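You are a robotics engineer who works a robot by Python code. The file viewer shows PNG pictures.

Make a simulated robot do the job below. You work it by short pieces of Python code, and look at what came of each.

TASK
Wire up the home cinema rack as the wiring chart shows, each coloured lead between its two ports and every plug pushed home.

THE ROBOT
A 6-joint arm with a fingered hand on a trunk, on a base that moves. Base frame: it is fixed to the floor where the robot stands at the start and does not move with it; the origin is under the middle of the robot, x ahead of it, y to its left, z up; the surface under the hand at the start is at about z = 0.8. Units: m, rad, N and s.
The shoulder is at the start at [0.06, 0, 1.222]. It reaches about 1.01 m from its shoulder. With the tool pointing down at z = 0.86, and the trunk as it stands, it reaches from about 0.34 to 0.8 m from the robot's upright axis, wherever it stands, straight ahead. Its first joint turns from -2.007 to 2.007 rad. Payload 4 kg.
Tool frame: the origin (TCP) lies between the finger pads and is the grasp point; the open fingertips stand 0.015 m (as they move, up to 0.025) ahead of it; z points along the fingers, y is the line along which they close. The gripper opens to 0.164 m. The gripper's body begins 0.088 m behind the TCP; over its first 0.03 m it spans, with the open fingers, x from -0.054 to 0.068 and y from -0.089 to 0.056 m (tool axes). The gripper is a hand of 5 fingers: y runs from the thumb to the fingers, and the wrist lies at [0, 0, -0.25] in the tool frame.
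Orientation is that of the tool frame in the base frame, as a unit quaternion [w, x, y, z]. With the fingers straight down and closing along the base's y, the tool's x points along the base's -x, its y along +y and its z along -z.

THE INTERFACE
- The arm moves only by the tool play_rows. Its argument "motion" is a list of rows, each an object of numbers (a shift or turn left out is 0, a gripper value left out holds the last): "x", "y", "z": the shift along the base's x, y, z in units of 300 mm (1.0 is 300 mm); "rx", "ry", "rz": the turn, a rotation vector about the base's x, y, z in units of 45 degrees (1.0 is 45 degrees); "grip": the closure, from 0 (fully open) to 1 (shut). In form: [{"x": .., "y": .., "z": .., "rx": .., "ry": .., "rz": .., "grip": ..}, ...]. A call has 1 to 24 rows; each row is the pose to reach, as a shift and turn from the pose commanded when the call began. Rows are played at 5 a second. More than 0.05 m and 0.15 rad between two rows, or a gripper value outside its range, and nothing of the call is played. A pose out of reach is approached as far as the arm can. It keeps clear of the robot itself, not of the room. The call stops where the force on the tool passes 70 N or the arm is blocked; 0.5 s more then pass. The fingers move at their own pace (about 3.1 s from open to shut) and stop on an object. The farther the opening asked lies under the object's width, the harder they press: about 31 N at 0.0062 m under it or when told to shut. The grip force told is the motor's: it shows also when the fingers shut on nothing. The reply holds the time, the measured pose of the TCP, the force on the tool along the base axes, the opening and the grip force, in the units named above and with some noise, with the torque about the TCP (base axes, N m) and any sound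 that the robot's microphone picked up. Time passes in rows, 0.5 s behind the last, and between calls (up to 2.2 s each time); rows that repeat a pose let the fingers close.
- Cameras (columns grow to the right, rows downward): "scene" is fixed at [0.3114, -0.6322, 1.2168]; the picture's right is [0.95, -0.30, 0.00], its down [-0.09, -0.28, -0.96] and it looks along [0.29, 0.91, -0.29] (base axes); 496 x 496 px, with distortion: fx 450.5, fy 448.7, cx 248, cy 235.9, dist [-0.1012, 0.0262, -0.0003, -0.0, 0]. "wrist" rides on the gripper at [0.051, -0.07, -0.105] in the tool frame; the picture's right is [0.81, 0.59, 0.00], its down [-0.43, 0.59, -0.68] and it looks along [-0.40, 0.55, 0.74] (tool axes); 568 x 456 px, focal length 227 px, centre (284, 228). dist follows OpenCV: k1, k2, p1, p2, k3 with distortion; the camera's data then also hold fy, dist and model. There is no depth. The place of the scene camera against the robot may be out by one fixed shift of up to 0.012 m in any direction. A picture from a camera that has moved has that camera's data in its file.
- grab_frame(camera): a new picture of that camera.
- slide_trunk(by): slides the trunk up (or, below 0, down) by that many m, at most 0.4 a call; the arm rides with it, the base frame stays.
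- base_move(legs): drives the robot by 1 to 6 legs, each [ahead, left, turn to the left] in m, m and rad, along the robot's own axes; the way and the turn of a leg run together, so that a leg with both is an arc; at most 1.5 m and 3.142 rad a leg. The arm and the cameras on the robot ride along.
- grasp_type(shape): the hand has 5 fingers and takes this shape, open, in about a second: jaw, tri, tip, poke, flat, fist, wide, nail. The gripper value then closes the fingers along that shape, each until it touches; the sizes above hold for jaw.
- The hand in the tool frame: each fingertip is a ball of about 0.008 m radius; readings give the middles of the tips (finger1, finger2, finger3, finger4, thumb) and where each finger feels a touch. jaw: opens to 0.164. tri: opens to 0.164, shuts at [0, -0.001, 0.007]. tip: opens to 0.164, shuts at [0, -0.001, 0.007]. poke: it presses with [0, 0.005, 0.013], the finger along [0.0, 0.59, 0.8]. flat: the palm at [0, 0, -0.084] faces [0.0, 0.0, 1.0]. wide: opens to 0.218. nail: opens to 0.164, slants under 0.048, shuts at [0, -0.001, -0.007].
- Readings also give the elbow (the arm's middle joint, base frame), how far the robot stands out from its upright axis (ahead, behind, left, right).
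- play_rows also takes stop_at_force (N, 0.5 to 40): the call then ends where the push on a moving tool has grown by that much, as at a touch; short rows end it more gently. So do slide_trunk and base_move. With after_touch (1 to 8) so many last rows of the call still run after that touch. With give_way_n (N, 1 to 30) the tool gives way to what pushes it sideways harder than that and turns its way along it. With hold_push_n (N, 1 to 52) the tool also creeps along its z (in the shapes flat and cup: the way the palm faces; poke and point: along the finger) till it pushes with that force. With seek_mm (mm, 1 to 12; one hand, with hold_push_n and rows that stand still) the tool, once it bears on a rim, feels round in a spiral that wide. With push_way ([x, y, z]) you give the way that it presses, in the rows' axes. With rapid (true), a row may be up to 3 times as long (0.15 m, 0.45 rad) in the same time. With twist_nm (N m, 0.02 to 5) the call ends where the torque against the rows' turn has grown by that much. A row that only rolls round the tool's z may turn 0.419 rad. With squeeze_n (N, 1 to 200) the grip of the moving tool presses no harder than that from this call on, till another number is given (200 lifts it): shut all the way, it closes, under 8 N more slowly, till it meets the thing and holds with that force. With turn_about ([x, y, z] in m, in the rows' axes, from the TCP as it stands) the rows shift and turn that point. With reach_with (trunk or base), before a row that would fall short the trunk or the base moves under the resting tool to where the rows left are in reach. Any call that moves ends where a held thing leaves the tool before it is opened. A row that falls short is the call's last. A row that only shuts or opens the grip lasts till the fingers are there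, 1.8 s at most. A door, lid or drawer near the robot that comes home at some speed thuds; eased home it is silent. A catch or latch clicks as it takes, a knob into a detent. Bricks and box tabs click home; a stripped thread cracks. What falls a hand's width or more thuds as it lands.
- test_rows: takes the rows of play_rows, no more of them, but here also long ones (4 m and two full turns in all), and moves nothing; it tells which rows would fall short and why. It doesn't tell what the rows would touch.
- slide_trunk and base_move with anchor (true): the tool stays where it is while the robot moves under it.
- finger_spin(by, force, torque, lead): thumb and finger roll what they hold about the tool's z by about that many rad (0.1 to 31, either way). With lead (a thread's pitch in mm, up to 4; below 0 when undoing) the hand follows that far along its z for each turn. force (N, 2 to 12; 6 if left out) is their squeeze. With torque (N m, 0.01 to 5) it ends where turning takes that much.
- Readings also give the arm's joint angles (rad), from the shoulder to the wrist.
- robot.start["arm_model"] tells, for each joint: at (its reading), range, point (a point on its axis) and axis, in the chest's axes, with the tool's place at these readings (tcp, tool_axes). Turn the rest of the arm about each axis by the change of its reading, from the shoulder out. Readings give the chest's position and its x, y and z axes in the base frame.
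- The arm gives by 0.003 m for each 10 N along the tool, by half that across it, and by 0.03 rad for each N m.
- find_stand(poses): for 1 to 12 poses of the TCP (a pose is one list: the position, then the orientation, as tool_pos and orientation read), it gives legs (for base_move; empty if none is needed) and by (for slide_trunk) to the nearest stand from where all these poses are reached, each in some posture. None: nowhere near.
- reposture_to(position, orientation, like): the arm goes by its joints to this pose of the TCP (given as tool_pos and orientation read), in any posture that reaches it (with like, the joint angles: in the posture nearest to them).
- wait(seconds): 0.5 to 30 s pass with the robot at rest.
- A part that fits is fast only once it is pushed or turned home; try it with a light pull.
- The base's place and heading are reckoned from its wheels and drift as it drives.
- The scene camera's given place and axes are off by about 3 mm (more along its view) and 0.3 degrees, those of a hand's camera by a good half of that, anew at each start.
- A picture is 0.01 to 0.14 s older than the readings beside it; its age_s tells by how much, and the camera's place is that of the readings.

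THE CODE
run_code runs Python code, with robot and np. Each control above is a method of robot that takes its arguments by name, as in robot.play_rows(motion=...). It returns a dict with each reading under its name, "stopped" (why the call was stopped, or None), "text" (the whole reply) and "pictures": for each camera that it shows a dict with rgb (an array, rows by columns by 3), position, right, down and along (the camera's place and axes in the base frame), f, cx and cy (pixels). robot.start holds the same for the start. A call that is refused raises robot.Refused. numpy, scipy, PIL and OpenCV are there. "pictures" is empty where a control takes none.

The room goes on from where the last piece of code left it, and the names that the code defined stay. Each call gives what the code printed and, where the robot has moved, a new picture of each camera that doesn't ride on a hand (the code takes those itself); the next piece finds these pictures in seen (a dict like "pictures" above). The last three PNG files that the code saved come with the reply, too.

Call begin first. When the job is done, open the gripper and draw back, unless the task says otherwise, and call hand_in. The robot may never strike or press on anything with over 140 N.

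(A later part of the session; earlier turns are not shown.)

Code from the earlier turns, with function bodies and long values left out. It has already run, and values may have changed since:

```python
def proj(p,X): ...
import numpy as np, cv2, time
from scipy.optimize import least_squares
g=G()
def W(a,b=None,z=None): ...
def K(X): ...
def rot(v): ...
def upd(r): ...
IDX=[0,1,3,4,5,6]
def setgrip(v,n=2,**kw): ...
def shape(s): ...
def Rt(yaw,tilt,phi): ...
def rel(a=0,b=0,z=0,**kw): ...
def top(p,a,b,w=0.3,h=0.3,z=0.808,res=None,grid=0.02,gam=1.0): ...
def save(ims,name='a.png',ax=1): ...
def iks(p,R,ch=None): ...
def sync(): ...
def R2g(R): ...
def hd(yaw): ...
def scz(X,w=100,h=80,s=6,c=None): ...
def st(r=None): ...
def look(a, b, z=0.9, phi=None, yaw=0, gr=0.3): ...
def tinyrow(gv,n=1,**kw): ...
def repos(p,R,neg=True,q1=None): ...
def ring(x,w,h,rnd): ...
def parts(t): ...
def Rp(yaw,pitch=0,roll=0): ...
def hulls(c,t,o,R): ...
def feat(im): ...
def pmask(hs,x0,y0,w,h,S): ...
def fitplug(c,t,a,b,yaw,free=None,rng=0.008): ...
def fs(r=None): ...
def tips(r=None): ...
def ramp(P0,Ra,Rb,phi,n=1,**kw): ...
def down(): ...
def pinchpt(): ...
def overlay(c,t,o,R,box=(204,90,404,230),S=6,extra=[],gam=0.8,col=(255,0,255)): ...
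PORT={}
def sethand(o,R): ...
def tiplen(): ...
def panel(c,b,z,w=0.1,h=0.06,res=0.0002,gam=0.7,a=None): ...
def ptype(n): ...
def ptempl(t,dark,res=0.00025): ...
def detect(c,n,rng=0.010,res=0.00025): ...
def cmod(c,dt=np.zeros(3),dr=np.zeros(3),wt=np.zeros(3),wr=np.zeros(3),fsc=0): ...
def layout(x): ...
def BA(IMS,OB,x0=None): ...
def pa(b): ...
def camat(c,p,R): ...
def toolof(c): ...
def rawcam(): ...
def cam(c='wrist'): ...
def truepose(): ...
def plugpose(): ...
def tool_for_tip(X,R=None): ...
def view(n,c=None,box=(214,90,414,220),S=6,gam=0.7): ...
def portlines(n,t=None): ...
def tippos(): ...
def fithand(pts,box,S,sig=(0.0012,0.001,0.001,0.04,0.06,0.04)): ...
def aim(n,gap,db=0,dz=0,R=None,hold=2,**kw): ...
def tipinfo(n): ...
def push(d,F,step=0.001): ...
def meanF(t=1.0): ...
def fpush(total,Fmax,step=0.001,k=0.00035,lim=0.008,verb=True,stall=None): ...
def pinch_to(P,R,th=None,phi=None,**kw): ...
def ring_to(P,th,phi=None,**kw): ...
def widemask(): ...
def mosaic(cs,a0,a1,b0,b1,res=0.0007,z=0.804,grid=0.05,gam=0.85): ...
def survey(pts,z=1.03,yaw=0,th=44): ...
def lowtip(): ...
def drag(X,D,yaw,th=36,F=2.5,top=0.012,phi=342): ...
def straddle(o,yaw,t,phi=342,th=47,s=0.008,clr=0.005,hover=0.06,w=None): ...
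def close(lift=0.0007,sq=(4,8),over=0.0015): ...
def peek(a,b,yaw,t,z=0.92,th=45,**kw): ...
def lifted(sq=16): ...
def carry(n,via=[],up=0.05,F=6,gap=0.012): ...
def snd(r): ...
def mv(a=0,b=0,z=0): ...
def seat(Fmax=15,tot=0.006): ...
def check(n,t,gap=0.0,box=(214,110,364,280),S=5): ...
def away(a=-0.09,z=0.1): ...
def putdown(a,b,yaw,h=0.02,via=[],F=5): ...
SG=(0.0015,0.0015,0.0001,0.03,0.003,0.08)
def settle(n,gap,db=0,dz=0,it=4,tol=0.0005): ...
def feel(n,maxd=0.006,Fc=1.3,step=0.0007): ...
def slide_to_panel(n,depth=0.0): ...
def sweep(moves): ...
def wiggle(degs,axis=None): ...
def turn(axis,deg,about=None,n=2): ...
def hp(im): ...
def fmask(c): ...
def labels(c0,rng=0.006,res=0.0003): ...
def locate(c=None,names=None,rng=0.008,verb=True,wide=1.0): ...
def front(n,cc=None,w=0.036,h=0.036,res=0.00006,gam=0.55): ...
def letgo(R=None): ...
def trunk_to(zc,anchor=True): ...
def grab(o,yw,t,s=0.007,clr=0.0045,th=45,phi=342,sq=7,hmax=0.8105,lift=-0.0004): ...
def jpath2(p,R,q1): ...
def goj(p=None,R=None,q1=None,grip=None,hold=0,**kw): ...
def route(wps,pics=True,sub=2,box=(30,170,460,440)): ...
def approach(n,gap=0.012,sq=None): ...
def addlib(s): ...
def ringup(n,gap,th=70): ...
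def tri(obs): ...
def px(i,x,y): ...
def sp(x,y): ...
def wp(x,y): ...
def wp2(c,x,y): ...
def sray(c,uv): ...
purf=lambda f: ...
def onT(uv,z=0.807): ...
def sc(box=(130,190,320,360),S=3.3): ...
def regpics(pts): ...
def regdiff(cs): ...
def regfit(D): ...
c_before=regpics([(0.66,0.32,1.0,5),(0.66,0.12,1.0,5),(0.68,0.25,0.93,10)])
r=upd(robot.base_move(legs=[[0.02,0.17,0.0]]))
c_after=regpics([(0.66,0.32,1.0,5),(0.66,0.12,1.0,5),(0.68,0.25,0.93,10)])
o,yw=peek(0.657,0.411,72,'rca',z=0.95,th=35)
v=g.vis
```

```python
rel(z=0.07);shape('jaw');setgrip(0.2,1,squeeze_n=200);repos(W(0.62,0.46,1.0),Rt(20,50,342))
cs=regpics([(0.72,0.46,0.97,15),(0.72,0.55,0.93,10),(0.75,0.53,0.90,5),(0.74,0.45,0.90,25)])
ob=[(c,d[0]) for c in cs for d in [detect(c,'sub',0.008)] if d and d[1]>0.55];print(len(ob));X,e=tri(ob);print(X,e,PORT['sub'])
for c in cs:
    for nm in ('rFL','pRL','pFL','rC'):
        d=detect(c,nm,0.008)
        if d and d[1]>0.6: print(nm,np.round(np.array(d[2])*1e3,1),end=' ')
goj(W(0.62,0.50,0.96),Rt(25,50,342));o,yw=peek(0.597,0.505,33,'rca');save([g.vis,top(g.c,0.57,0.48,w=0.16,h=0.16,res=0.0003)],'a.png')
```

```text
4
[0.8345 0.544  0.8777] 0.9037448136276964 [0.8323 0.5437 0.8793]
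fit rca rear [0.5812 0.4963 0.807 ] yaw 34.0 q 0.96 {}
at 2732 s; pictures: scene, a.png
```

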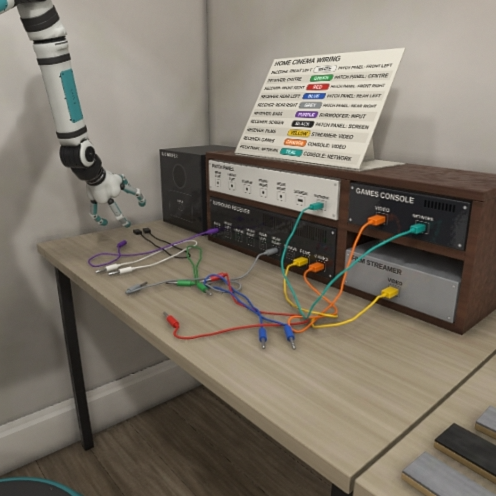

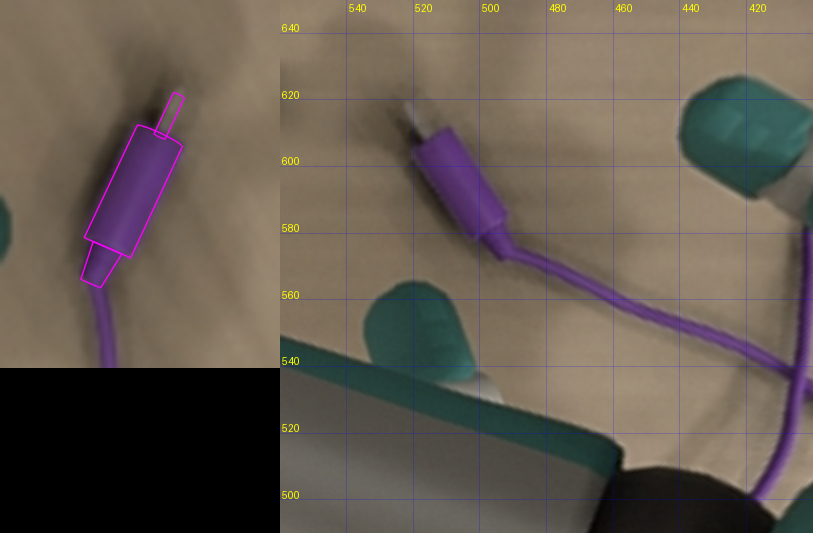

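```python
PORT['sub']=np.array([0.8337,0.5439,0.8782]);g.subok=1;n='sub'
ok=grab(o,yw+5,'rca',sq=7,s=0.008,clr=0.0055);BX=bx();save([g.v0,g.v1],'b.png')
if ok:
    route([(0.66,0.53,0.90,15)],pics=False);approach(n,0.010,sq=10)
```

```text
STOP: stopped in row 14: the force on the tool changed by as much as was asked; the commanded pose now lies on the row's line, as far along as the tool got
pinch height 0.8081
op 0.0509 gf 0.1 R [34. 35. 33. 34. 34.] z [7. 7. 7. 7. 7.] ang [ -19.   55.  125. -162.  -90.] F [-0.2 -0.4  1.6] {2: [-27, 30, 12], 3: [-38, -8, 11]}
op 0.0298 gf 1.7 R [19. 20. 21. 21. 22.] z [4. 6. 6. 7. 6.] ang [ -18.   55.  122. -159.  -89.] F [-0.2  0.5 -0.5] {2: [-13, 12, 7], 3: [-18, -2, 6]}
op 0.0297 gf 2.1 R [19. 20. 21. 21. 22.] z [4. 5. 6. 7. 6.] ang [ -18.   51.  122. -159.  -89.] F [ 0.  -0.1 -0. ] {2: [-14, 12, 8], 3: [-18, -1, 6]}
op 0.0282 gf 3.9 R [16. 17. 20. 19. 19.] z [4. 4. 6. 6. 5.] ang [ -19.   52.  121. -157.  -89.] F [ 0.2 -0.1 -0.4] {2: [-12, 12, 6], 3: [-17, -2, 5]}
op 0.0234 gf 7.4 R [11. 11. 16. 15. 14.] z [2. 2. 4. 4. 3.] ang [ -17.   49.  111. -150.  -91.] F [-0.3 -0.6  0. ] {2: [-7, 10, 5], 3: [-12, -4, 4]}
(0.66, 0.53, 0.9) F [-0.9 -0.  -0.8] op 0.0233 [2, 3] 
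op 0.0214 gf 9.8 R [10.  9. 15. 15. 12.] z [2. 2. 4. 3. 3.] ang [ -23.   58.  107. -145.  -89.] F [-0.3  0.  -0.3] {2: [-5, 10, 4], 3: [-10, -5, 4]}
loc ['sub'] off [-0.6  1.9 -2.2] rot [5.7 3.8 4.1] vs reading [-1.7 -0.3 -0.7] res 0.02
loc ['sub'] off [-0.4  1.  -1.9] rot [4.8 2.4 2.7] vs reading [-0.7 -0.8 -0.1] res 0.01
tip rel. port mm [-9.8 -1.   0.4] yaw -0.5 pitch 0.1
t 2767.3 abz [0.7932 0.5439 0.8908] F [ 0.3 -0.1 -0.2] open 0.0209 gf 9.9 q [-0.62  1.32  1.1   1.65 -0.43  0.7 ]
  touch [None, None, [-0.0054, 0.0097, 0.0046], [-0.0104, -0.0055, 0.004], None]
at 2768 s; pictures: scene, b.png, a.png
```

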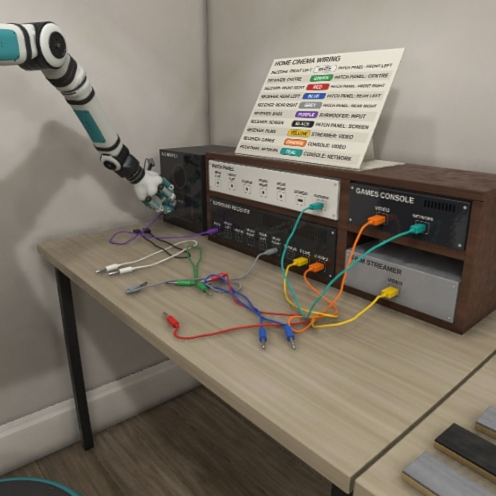

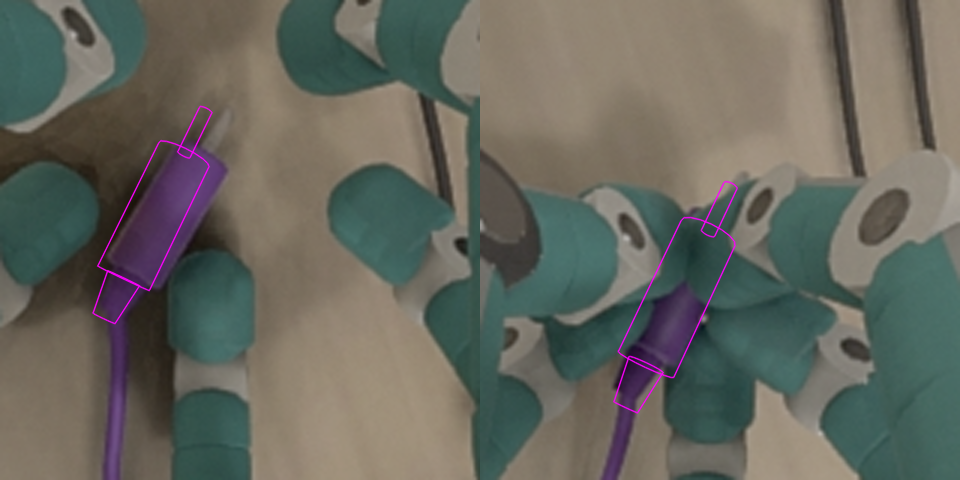

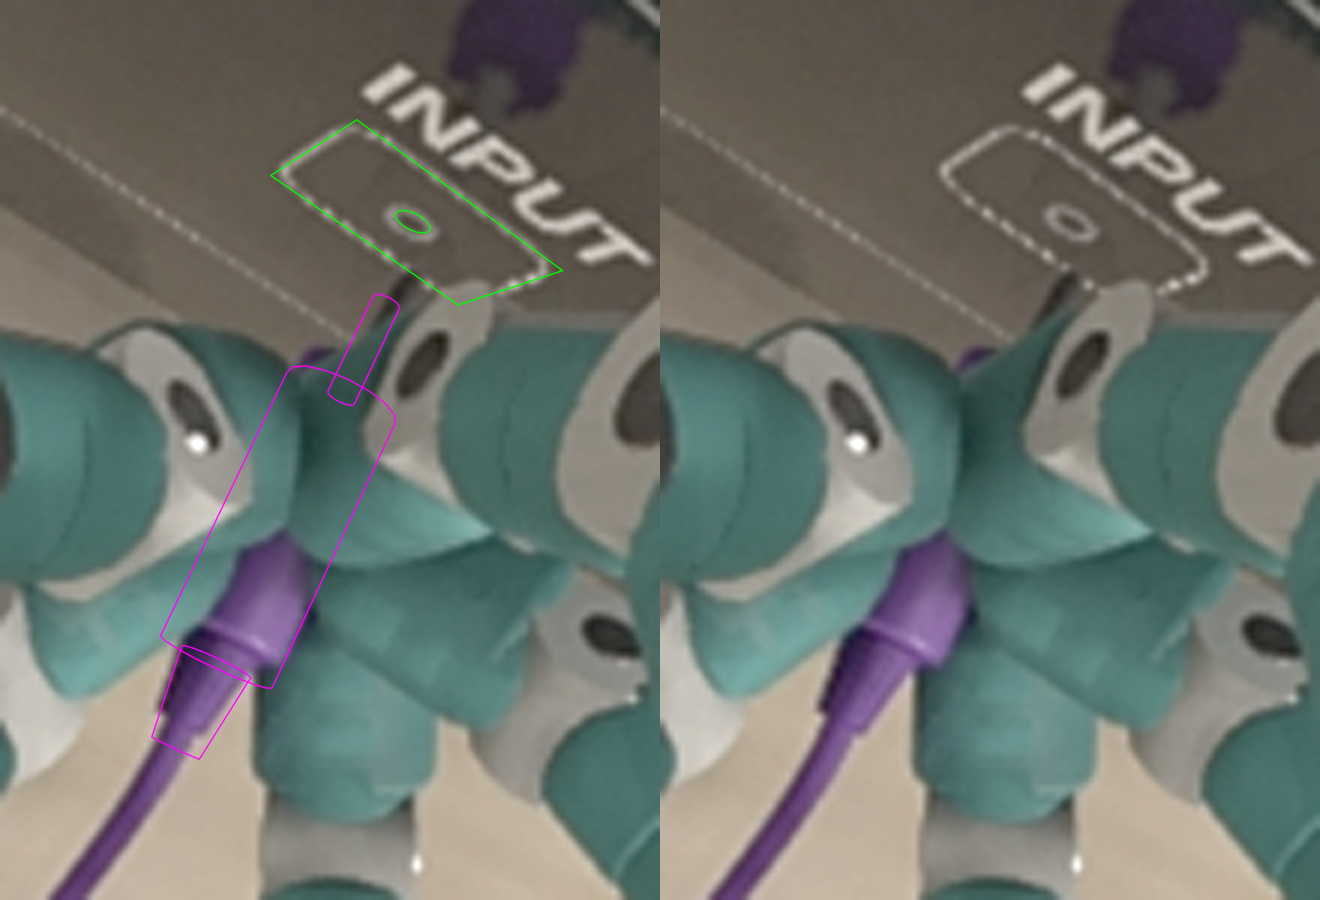

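```python
n='sub';BX=(234,120,344,270)
fithand([((.0425,0,0),408,283),((-.010,0,0),180,723)],BX[:2],6,sig=SG)
settle(n,0.004);feel(n);save([view(n,g.c,BX,6),front(n)],'a.png');fs()
```

```text
shift mm [3.5 0.  0.1] roll,down,left deg [-0.2 -0.1 -1.9] res [-1.1  1.5  0.7 -1.3]
tip rel. port mm [-4.5  0.1 -0.1] yaw -0.5 pitch -0.1
-0.3:-0.3/-0.0/-0.1 0.4:0.3/-0.1/-0.3 1.1:-0.3/-0.0/-0.5 1.8:0.6/-0.3/-0.1 2.5:0.4/-0.3/-0.2 3.2:1.8/0.6/-0.2
loc ['sub'] off [-2.   1.2 -0.4] rot [4.6 5.2 2. ] vs reading [-0.6 -0.5 -0.2] res 0.01
tip rel. port mm [2.  0.2 1.4] yaw -0.5 pitch -0.2
op 0.0185 gf 9.6 R [10.  9. 16. 15. 12.] z [2. 2. 5. 6. 5.] ang [ -25.   59.  111. -148.  -91.] F [-1.8  0.6 -0.2] {2: [-4, 10, 5], 3: [-9, -5, 5]}
at 2784 s; pictures: scene, a.png
```

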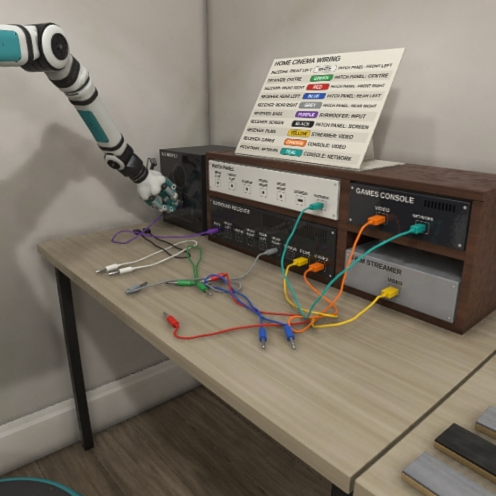

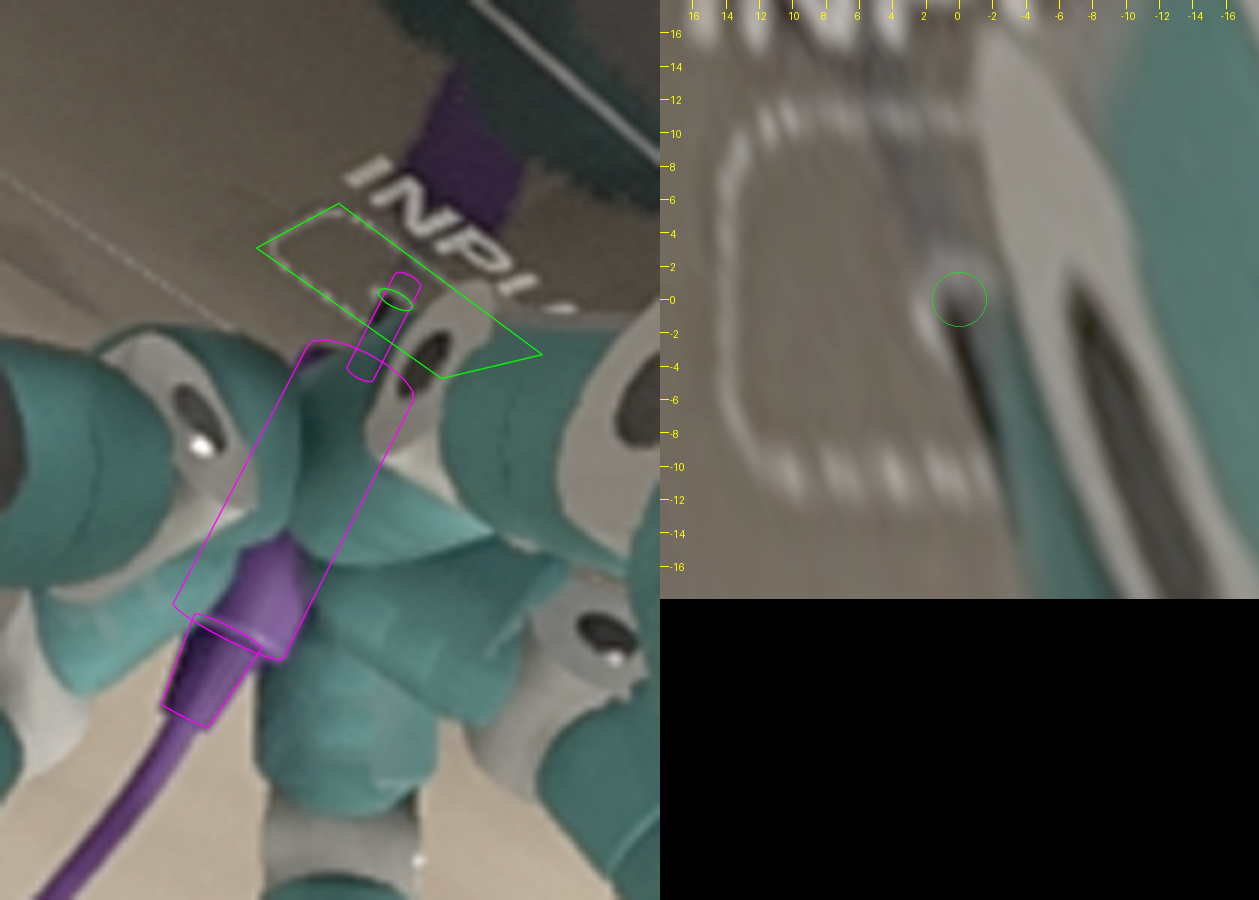

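```python
mv(a=0.0008);print(mv())
out=probe([(0,-1.3),(0,-2.4),(0.8,-2.0),(-0.8,-2.0)]);c=cam();locate(c);save([view(n,c,BX,6),front(n)],'a.png')
```

```text
[-2.4 -0.1  0. ]
+0.0,-1.3: 2.8/-0.3/0.2  +0.0,-2.4: 3.0/-0.3/0.7  +0.8,-2.0: 3.1/-0.7/0.6  -0.8,-2.0: 2.8/0.5/0.0  
loc ['sub'] off [-2.8  0.9 -0.4] rot [4.3 6.2 1.3] vs reading [-0.9 -0.1 -0.4] res 0.01
at 2802 s; pictures: scene, a.png
```

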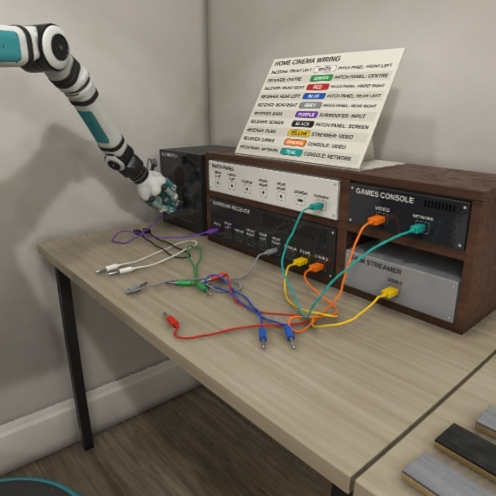

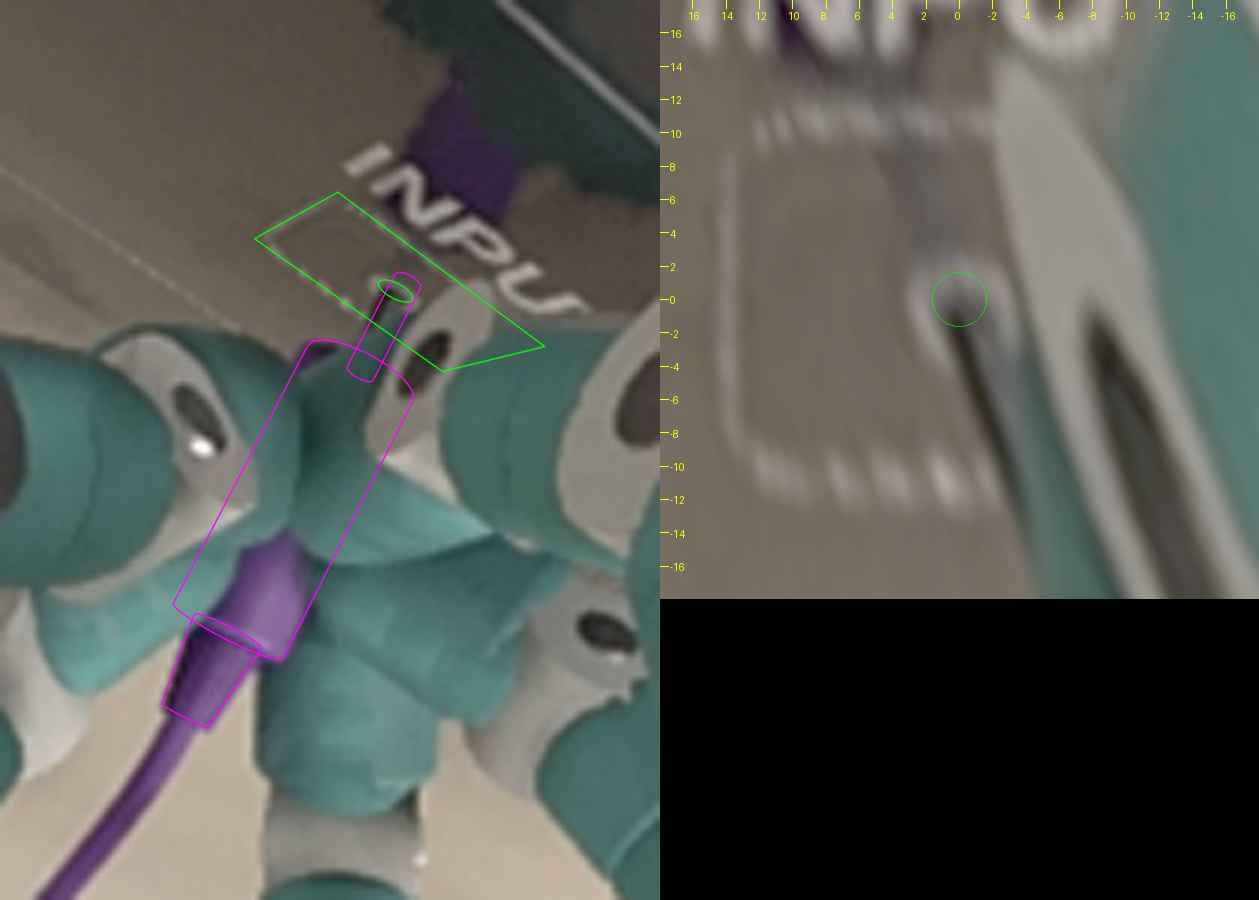

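```python
print(toprobe(-0.2,-1.3));epush(0.009,7.5);c=cam();locate(c);tipinfo(n);fs();save([view(n,c,BX,6),front(n)],'a.png')
```

```text
[-3.   0.   0.2]
1:3.4/0.3/-0.3 2:3.7/-0.0/-0.0 3:3.4/-0.5/0.4 4:2.8/0.3/0.1 4:3.3/-0.3/0.1 5:5.2/0.2/0.3 6:6.1/0.2/0.5 7:7.2/-0.2/1.0 8:7.4/-0.3/1.1 9:8.1/-0.7/0.5 lat [-0.1  0.6]
no ports seen
tip rel. port mm [11.1 -0.5  0.7] yaw -0.5 pitch -0.2
op 0.0185 gf 9.6 R [ 9. 10. 16. 15. 12.] z [2. 3. 5. 6. 5.] ang [ -21.   56.  111. -148.  -91.] F [-8.1 -0.7  0.5] {2: [-6, 10, 5], 3: [-10, -5, 5]}
at 2819 s; pictures: scene, a.png
```

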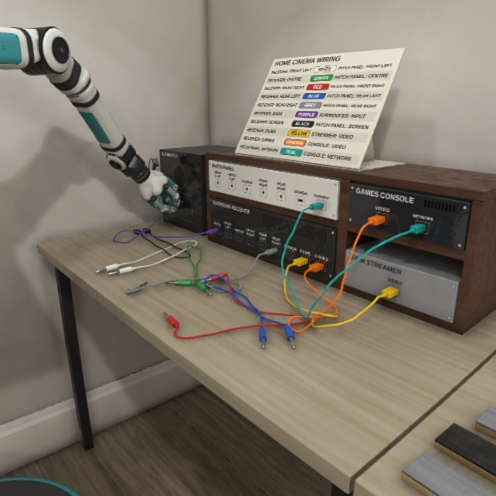

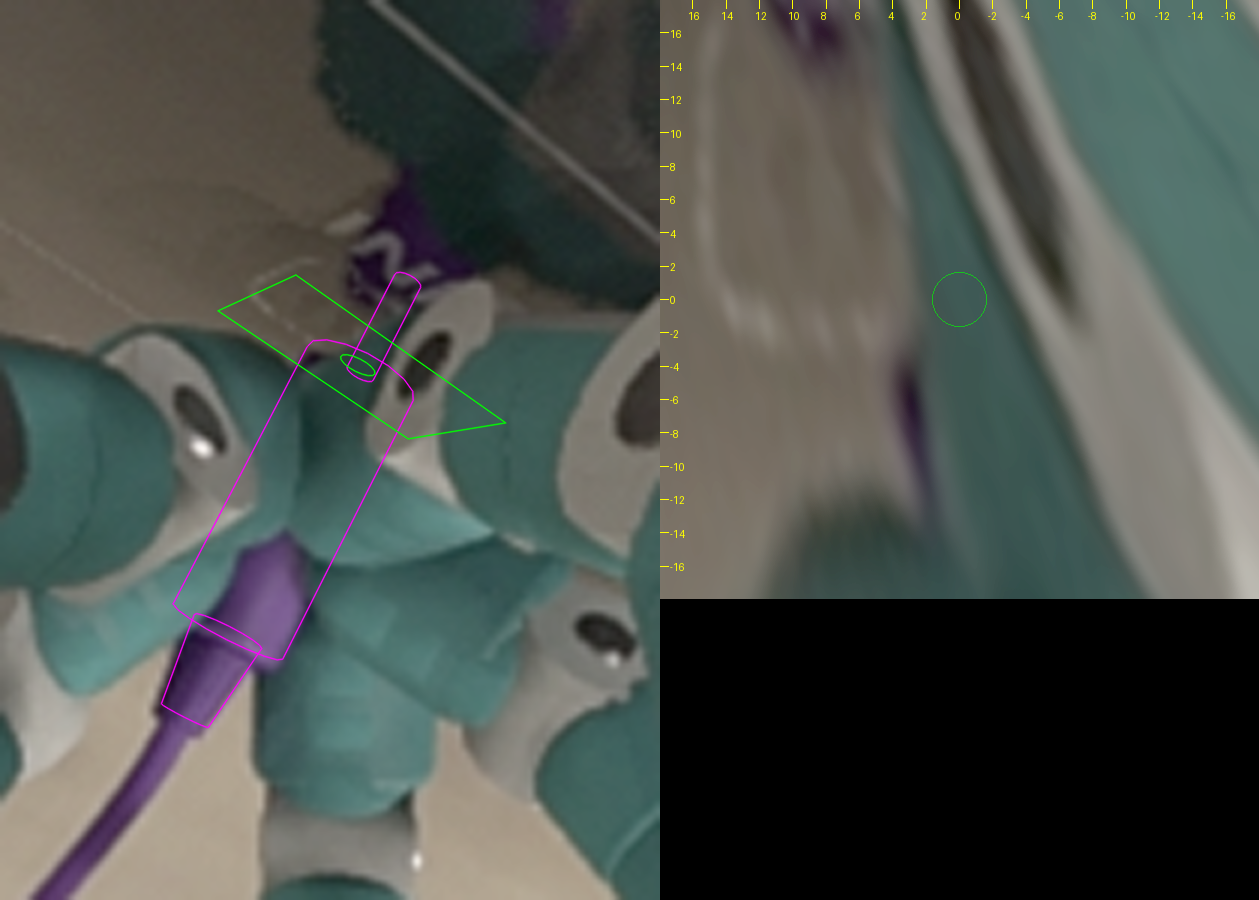

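```python
mv(a=-0.002);letgo();v=check(n,'rca',0.005);save([v,scz(W(PORT[n]),80,80,8)],'a.png')
```

```text
op 0.0353 gf 0.2 R [26. 25. 25. 25. 26.] z [6. 5. 7. 7. 7.] ang [ -18.   54.  126. -161.  -89.] F [-0.4 -0.4 -0.2] {}
loc ['sub'] off [ 0.   0.7 -0.6] rot [3.5 7.5 1.3] vs reading [-1.  -0.9 -0.4] res 0.02
at 2825 s; pictures: scene, a.png
```

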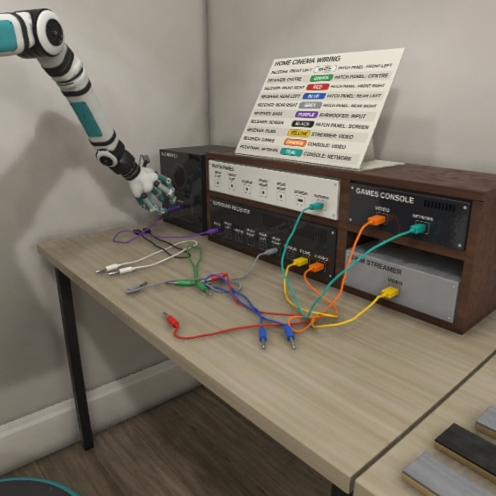

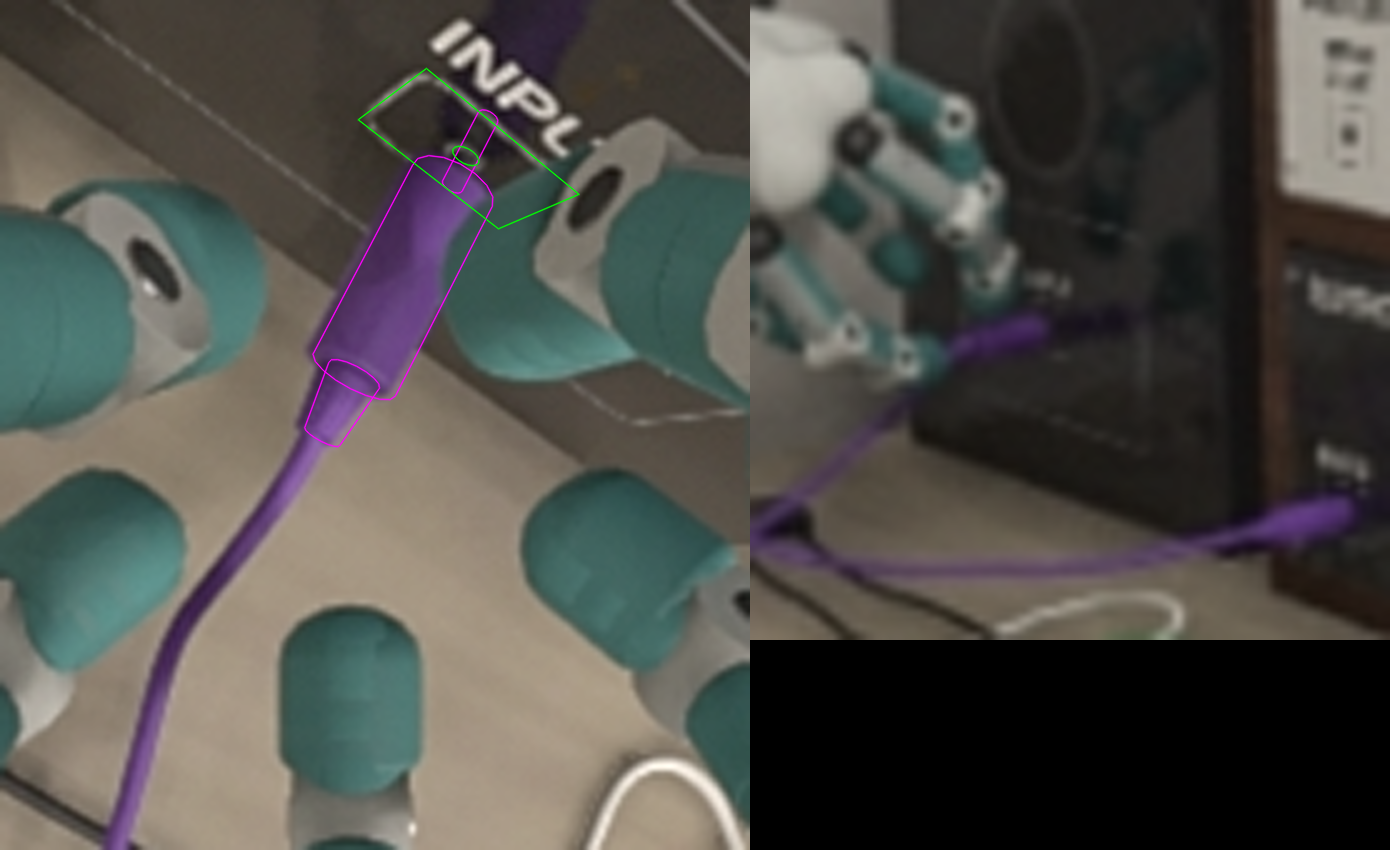

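```python
ringup(n,0.005);save([check(n,'rca',0.005),scz(W(PORT[n]),80,80,8)],'a.png')
```

```text
op 0.0171 gf 0.1 R [15. 16. 16. 16. 16.] z [6. 6. 7. 6. 6.] ang [ -17.   54.  126. -162.  -92.] F [ 0.  -0.1 -0.1] {}
op 0.0 gf 3.4 R [10.  8. 14. 10.  9.] z [ 7. 12. 11. 11.  8.] ang [ -26.   43.  113. -165.  -91.] F [-2.4 -0.2 -0.2] {0: [6, -3, 12], 1: [4, 1, 12], 4: [-1, -6, 11]}
loc ['sub'] off [-2.1  0.9 -1.7] rot [2.2 6.  1.2] vs reading [-0.3 -0.9 -0. ] res 0.01
at 2832 s; pictures: scene, a.png
```

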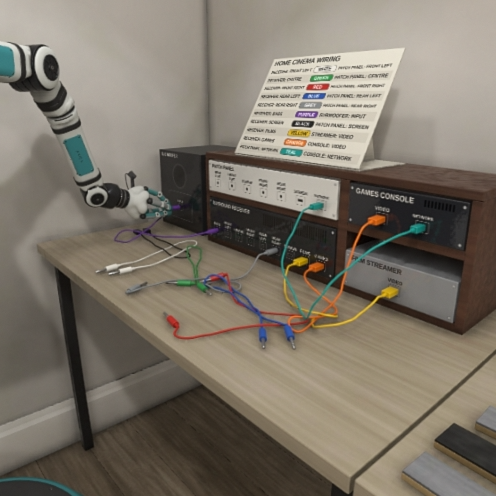

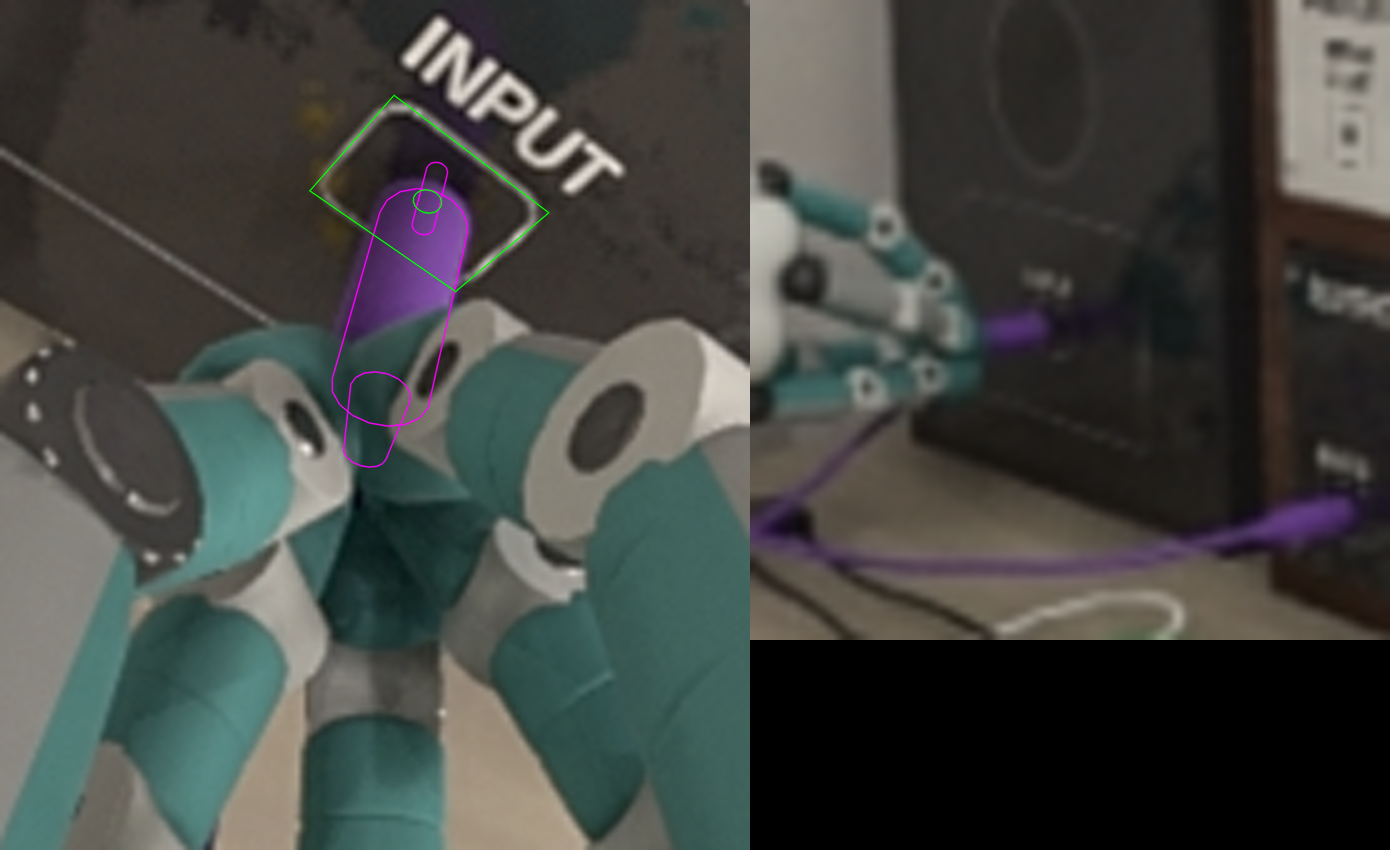

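```python
print(home(n,'rca'))
```

```text
1:6.6/-0.4/0.1 2:7.9/-0.2/0.5 3:8.4/0.0/-0.1 4:9.4/0.0/0.0 5:10.5/-0.3/0.1 6:11.2/-0.3/0.1 7:13.0/-0.2/-0.0 8:9.8/-0.1/0.1snap lat [-0.   0.1]
1:10.5/-0.4/0.1 2:11.6/-0.9/0.1 3:14.0/-0.6/0.5 4:14.1/-1.1/0.6 5:15.8/-0.6/0.9 6:18.0/-0.7/1.2 lat [-0.4  0.2]
op 0.0 gf 3.4 R [ 8.  8. 13.  9.  8.] z [ 6.  8. 12. 11.  7.] ang [ -15.   48.  108. -166.  -90.] F [-18.   -0.7   1.2] {0: [4, -1, 10], 1: [2, 5, 11], 4: [-2, -4, 10]}
loc ['sub'] off [-1.2  1.4 -0.7] rot [0.5 5.1 1.6] vs reading [ 0.3 -0.1  0.4] res 0.01
True
at 2857 s; pictures: scene, a.png
```

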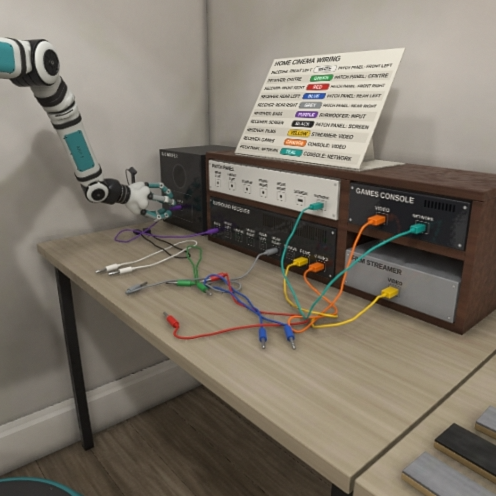

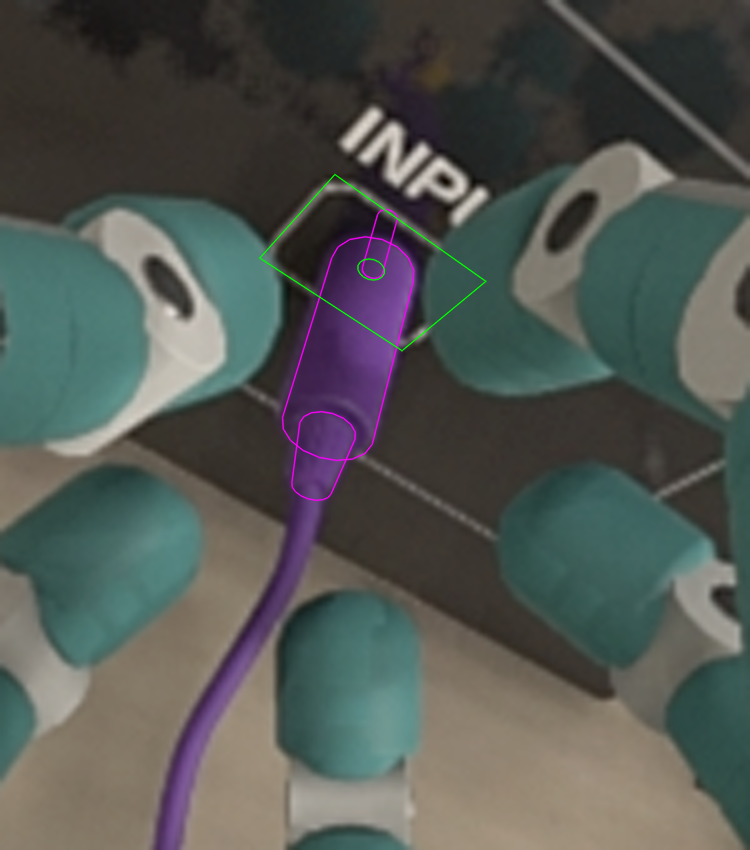

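```python
away(a=-0.11,z=0.13,b=-0.03)
cs=survey([(0.64,0.50),(0.62,0.32),(0.52,0.22),(0.58,0.08),(0.55,-0.08),(0.55,-0.2)]);g.cs=cs
save(mosaic(cs,0.38,0.84,-0.32,0.68,res=0.00055),'a.png');print(g.done)
```

```text
t 2866.6 abz [0.6592 0.5137 1.043 ] F [ 0.3 -0.1  1.5] open 0.0404 gf 0.1 q [-0.71  0.73  1.82  1.43 -0.47  1.01]
Traceback (most recent call last):
  File "code220", line 2, in <module>
    cs=survey([(0.64,0.50),(0.62,0.32),(0.52,0.22),(0.58,0.08),(0.55,-0.08),(0.55,-0.2)]);g.cs=cs
RuntimeError: no ik
at 2871 s; pictures: scene
```

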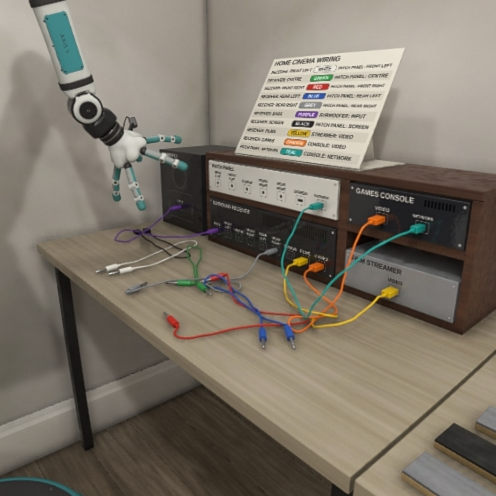

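```python
st();print(g.last['chest position'],K(g.last['chest position']))
for a,b in [(0.56,0.22),(0.6,0.22),(0.58,0.08),(0.55,-0.08),(0.55,-0.2)]:
    print(a,b,[ [q[IDX].round(2).tolist() for q in iks(W(a,b,1.03),Rt(0,th,342))][:2] for th in (44,)])
```

```text
t 2870.6 abz [0.6193 0.3218 1.0314] F [-0.4  0.1  0.2] open 0.2167 gf 0.0 q [-0.39  0.55  2.25  0.61 -0.46  1.61]
[-0.0481, 0.1703, 1.2993] [0.0246 0.1752 1.2993]
0.56 0.22 [[[-0.17, 0.45, 2.49, 0.2, -0.58, 1.83]]]
0.6 0.22 [[[-0.15, 0.5, 2.38, 0.2, -0.51, 1.81]]]
0.58 0.08 [[[0.27, 0.49, 2.41, 2.76, 0.54, -1.13], [0.27, 0.49, 2.41, -0.39, -0.54, 2.02]]]
0.55 -0.08 [[[0.7, 0.55, 2.26, 2.1, 0.55, -0.84], [0.7, 0.55, 2.26, -1.05, -0.55, 2.3]]]
0.55 -0.2 [[[0.9, 0.68, 1.98, 1.65, 0.58, -0.53], [0.9, 0.68, 1.98, -1.49, -0.58, 2.61]]]
at 2871 s; pictures: none, as the robot has not moved
```

```python
cs=survey([(0.64,0.50),(0.66,0.34),(0.56,0.30),(0.56,0.2),(0.62,0.1),(0.56,0.04),(0.55,-0.08),(0.55,-0.2)]);g.cs=cs
save(mosaic(cs,0.38,0.84,-0.32,0.68,res=0.00055),'a.png');print(g.done)
```

```text
['rRR', 'rGAMES', 'cVID', 'rBASS', 'rFILMS', 'sVID', 'pNET', 'cNET', 'sub']
at 2883 s; pictures: scene, a.png
```

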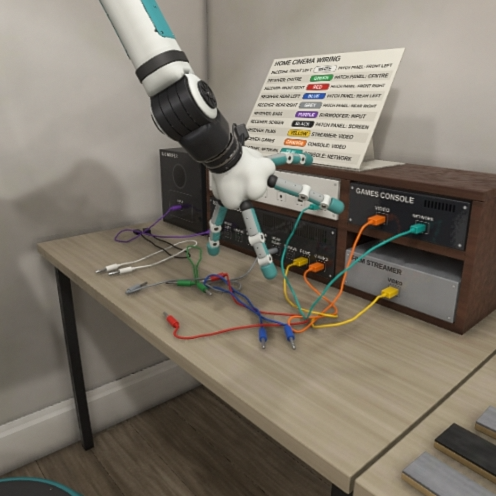

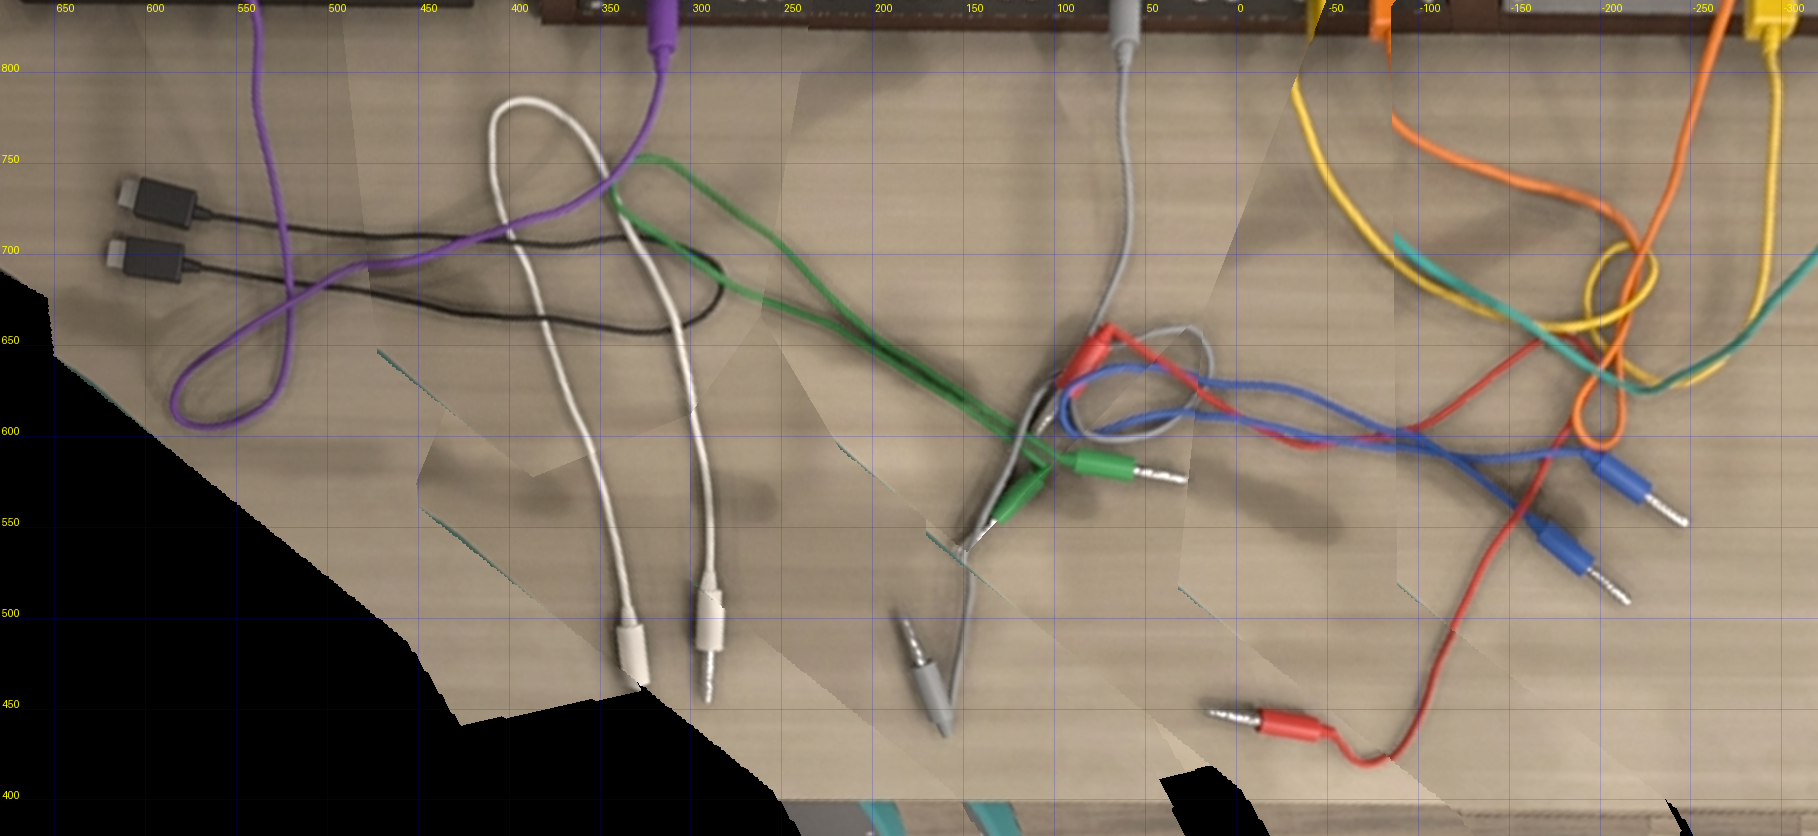

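```python
save([top(cs[3],0.55,0.13,0.24,0.26,z=0.808,res=0.0003),top(cs[5],0.60,0.04,0.24,0.2,z=0.812,res=0.0003)],'a.png')
save([top(cs[7],0.58,-0.16,0.26,0.24,z=0.808,res=0.0003),scz(W(0.6,0.0,0.81),200,130,5)],'b.png')
```

```text
at 2883 s; pictures: a.png, b.png
```

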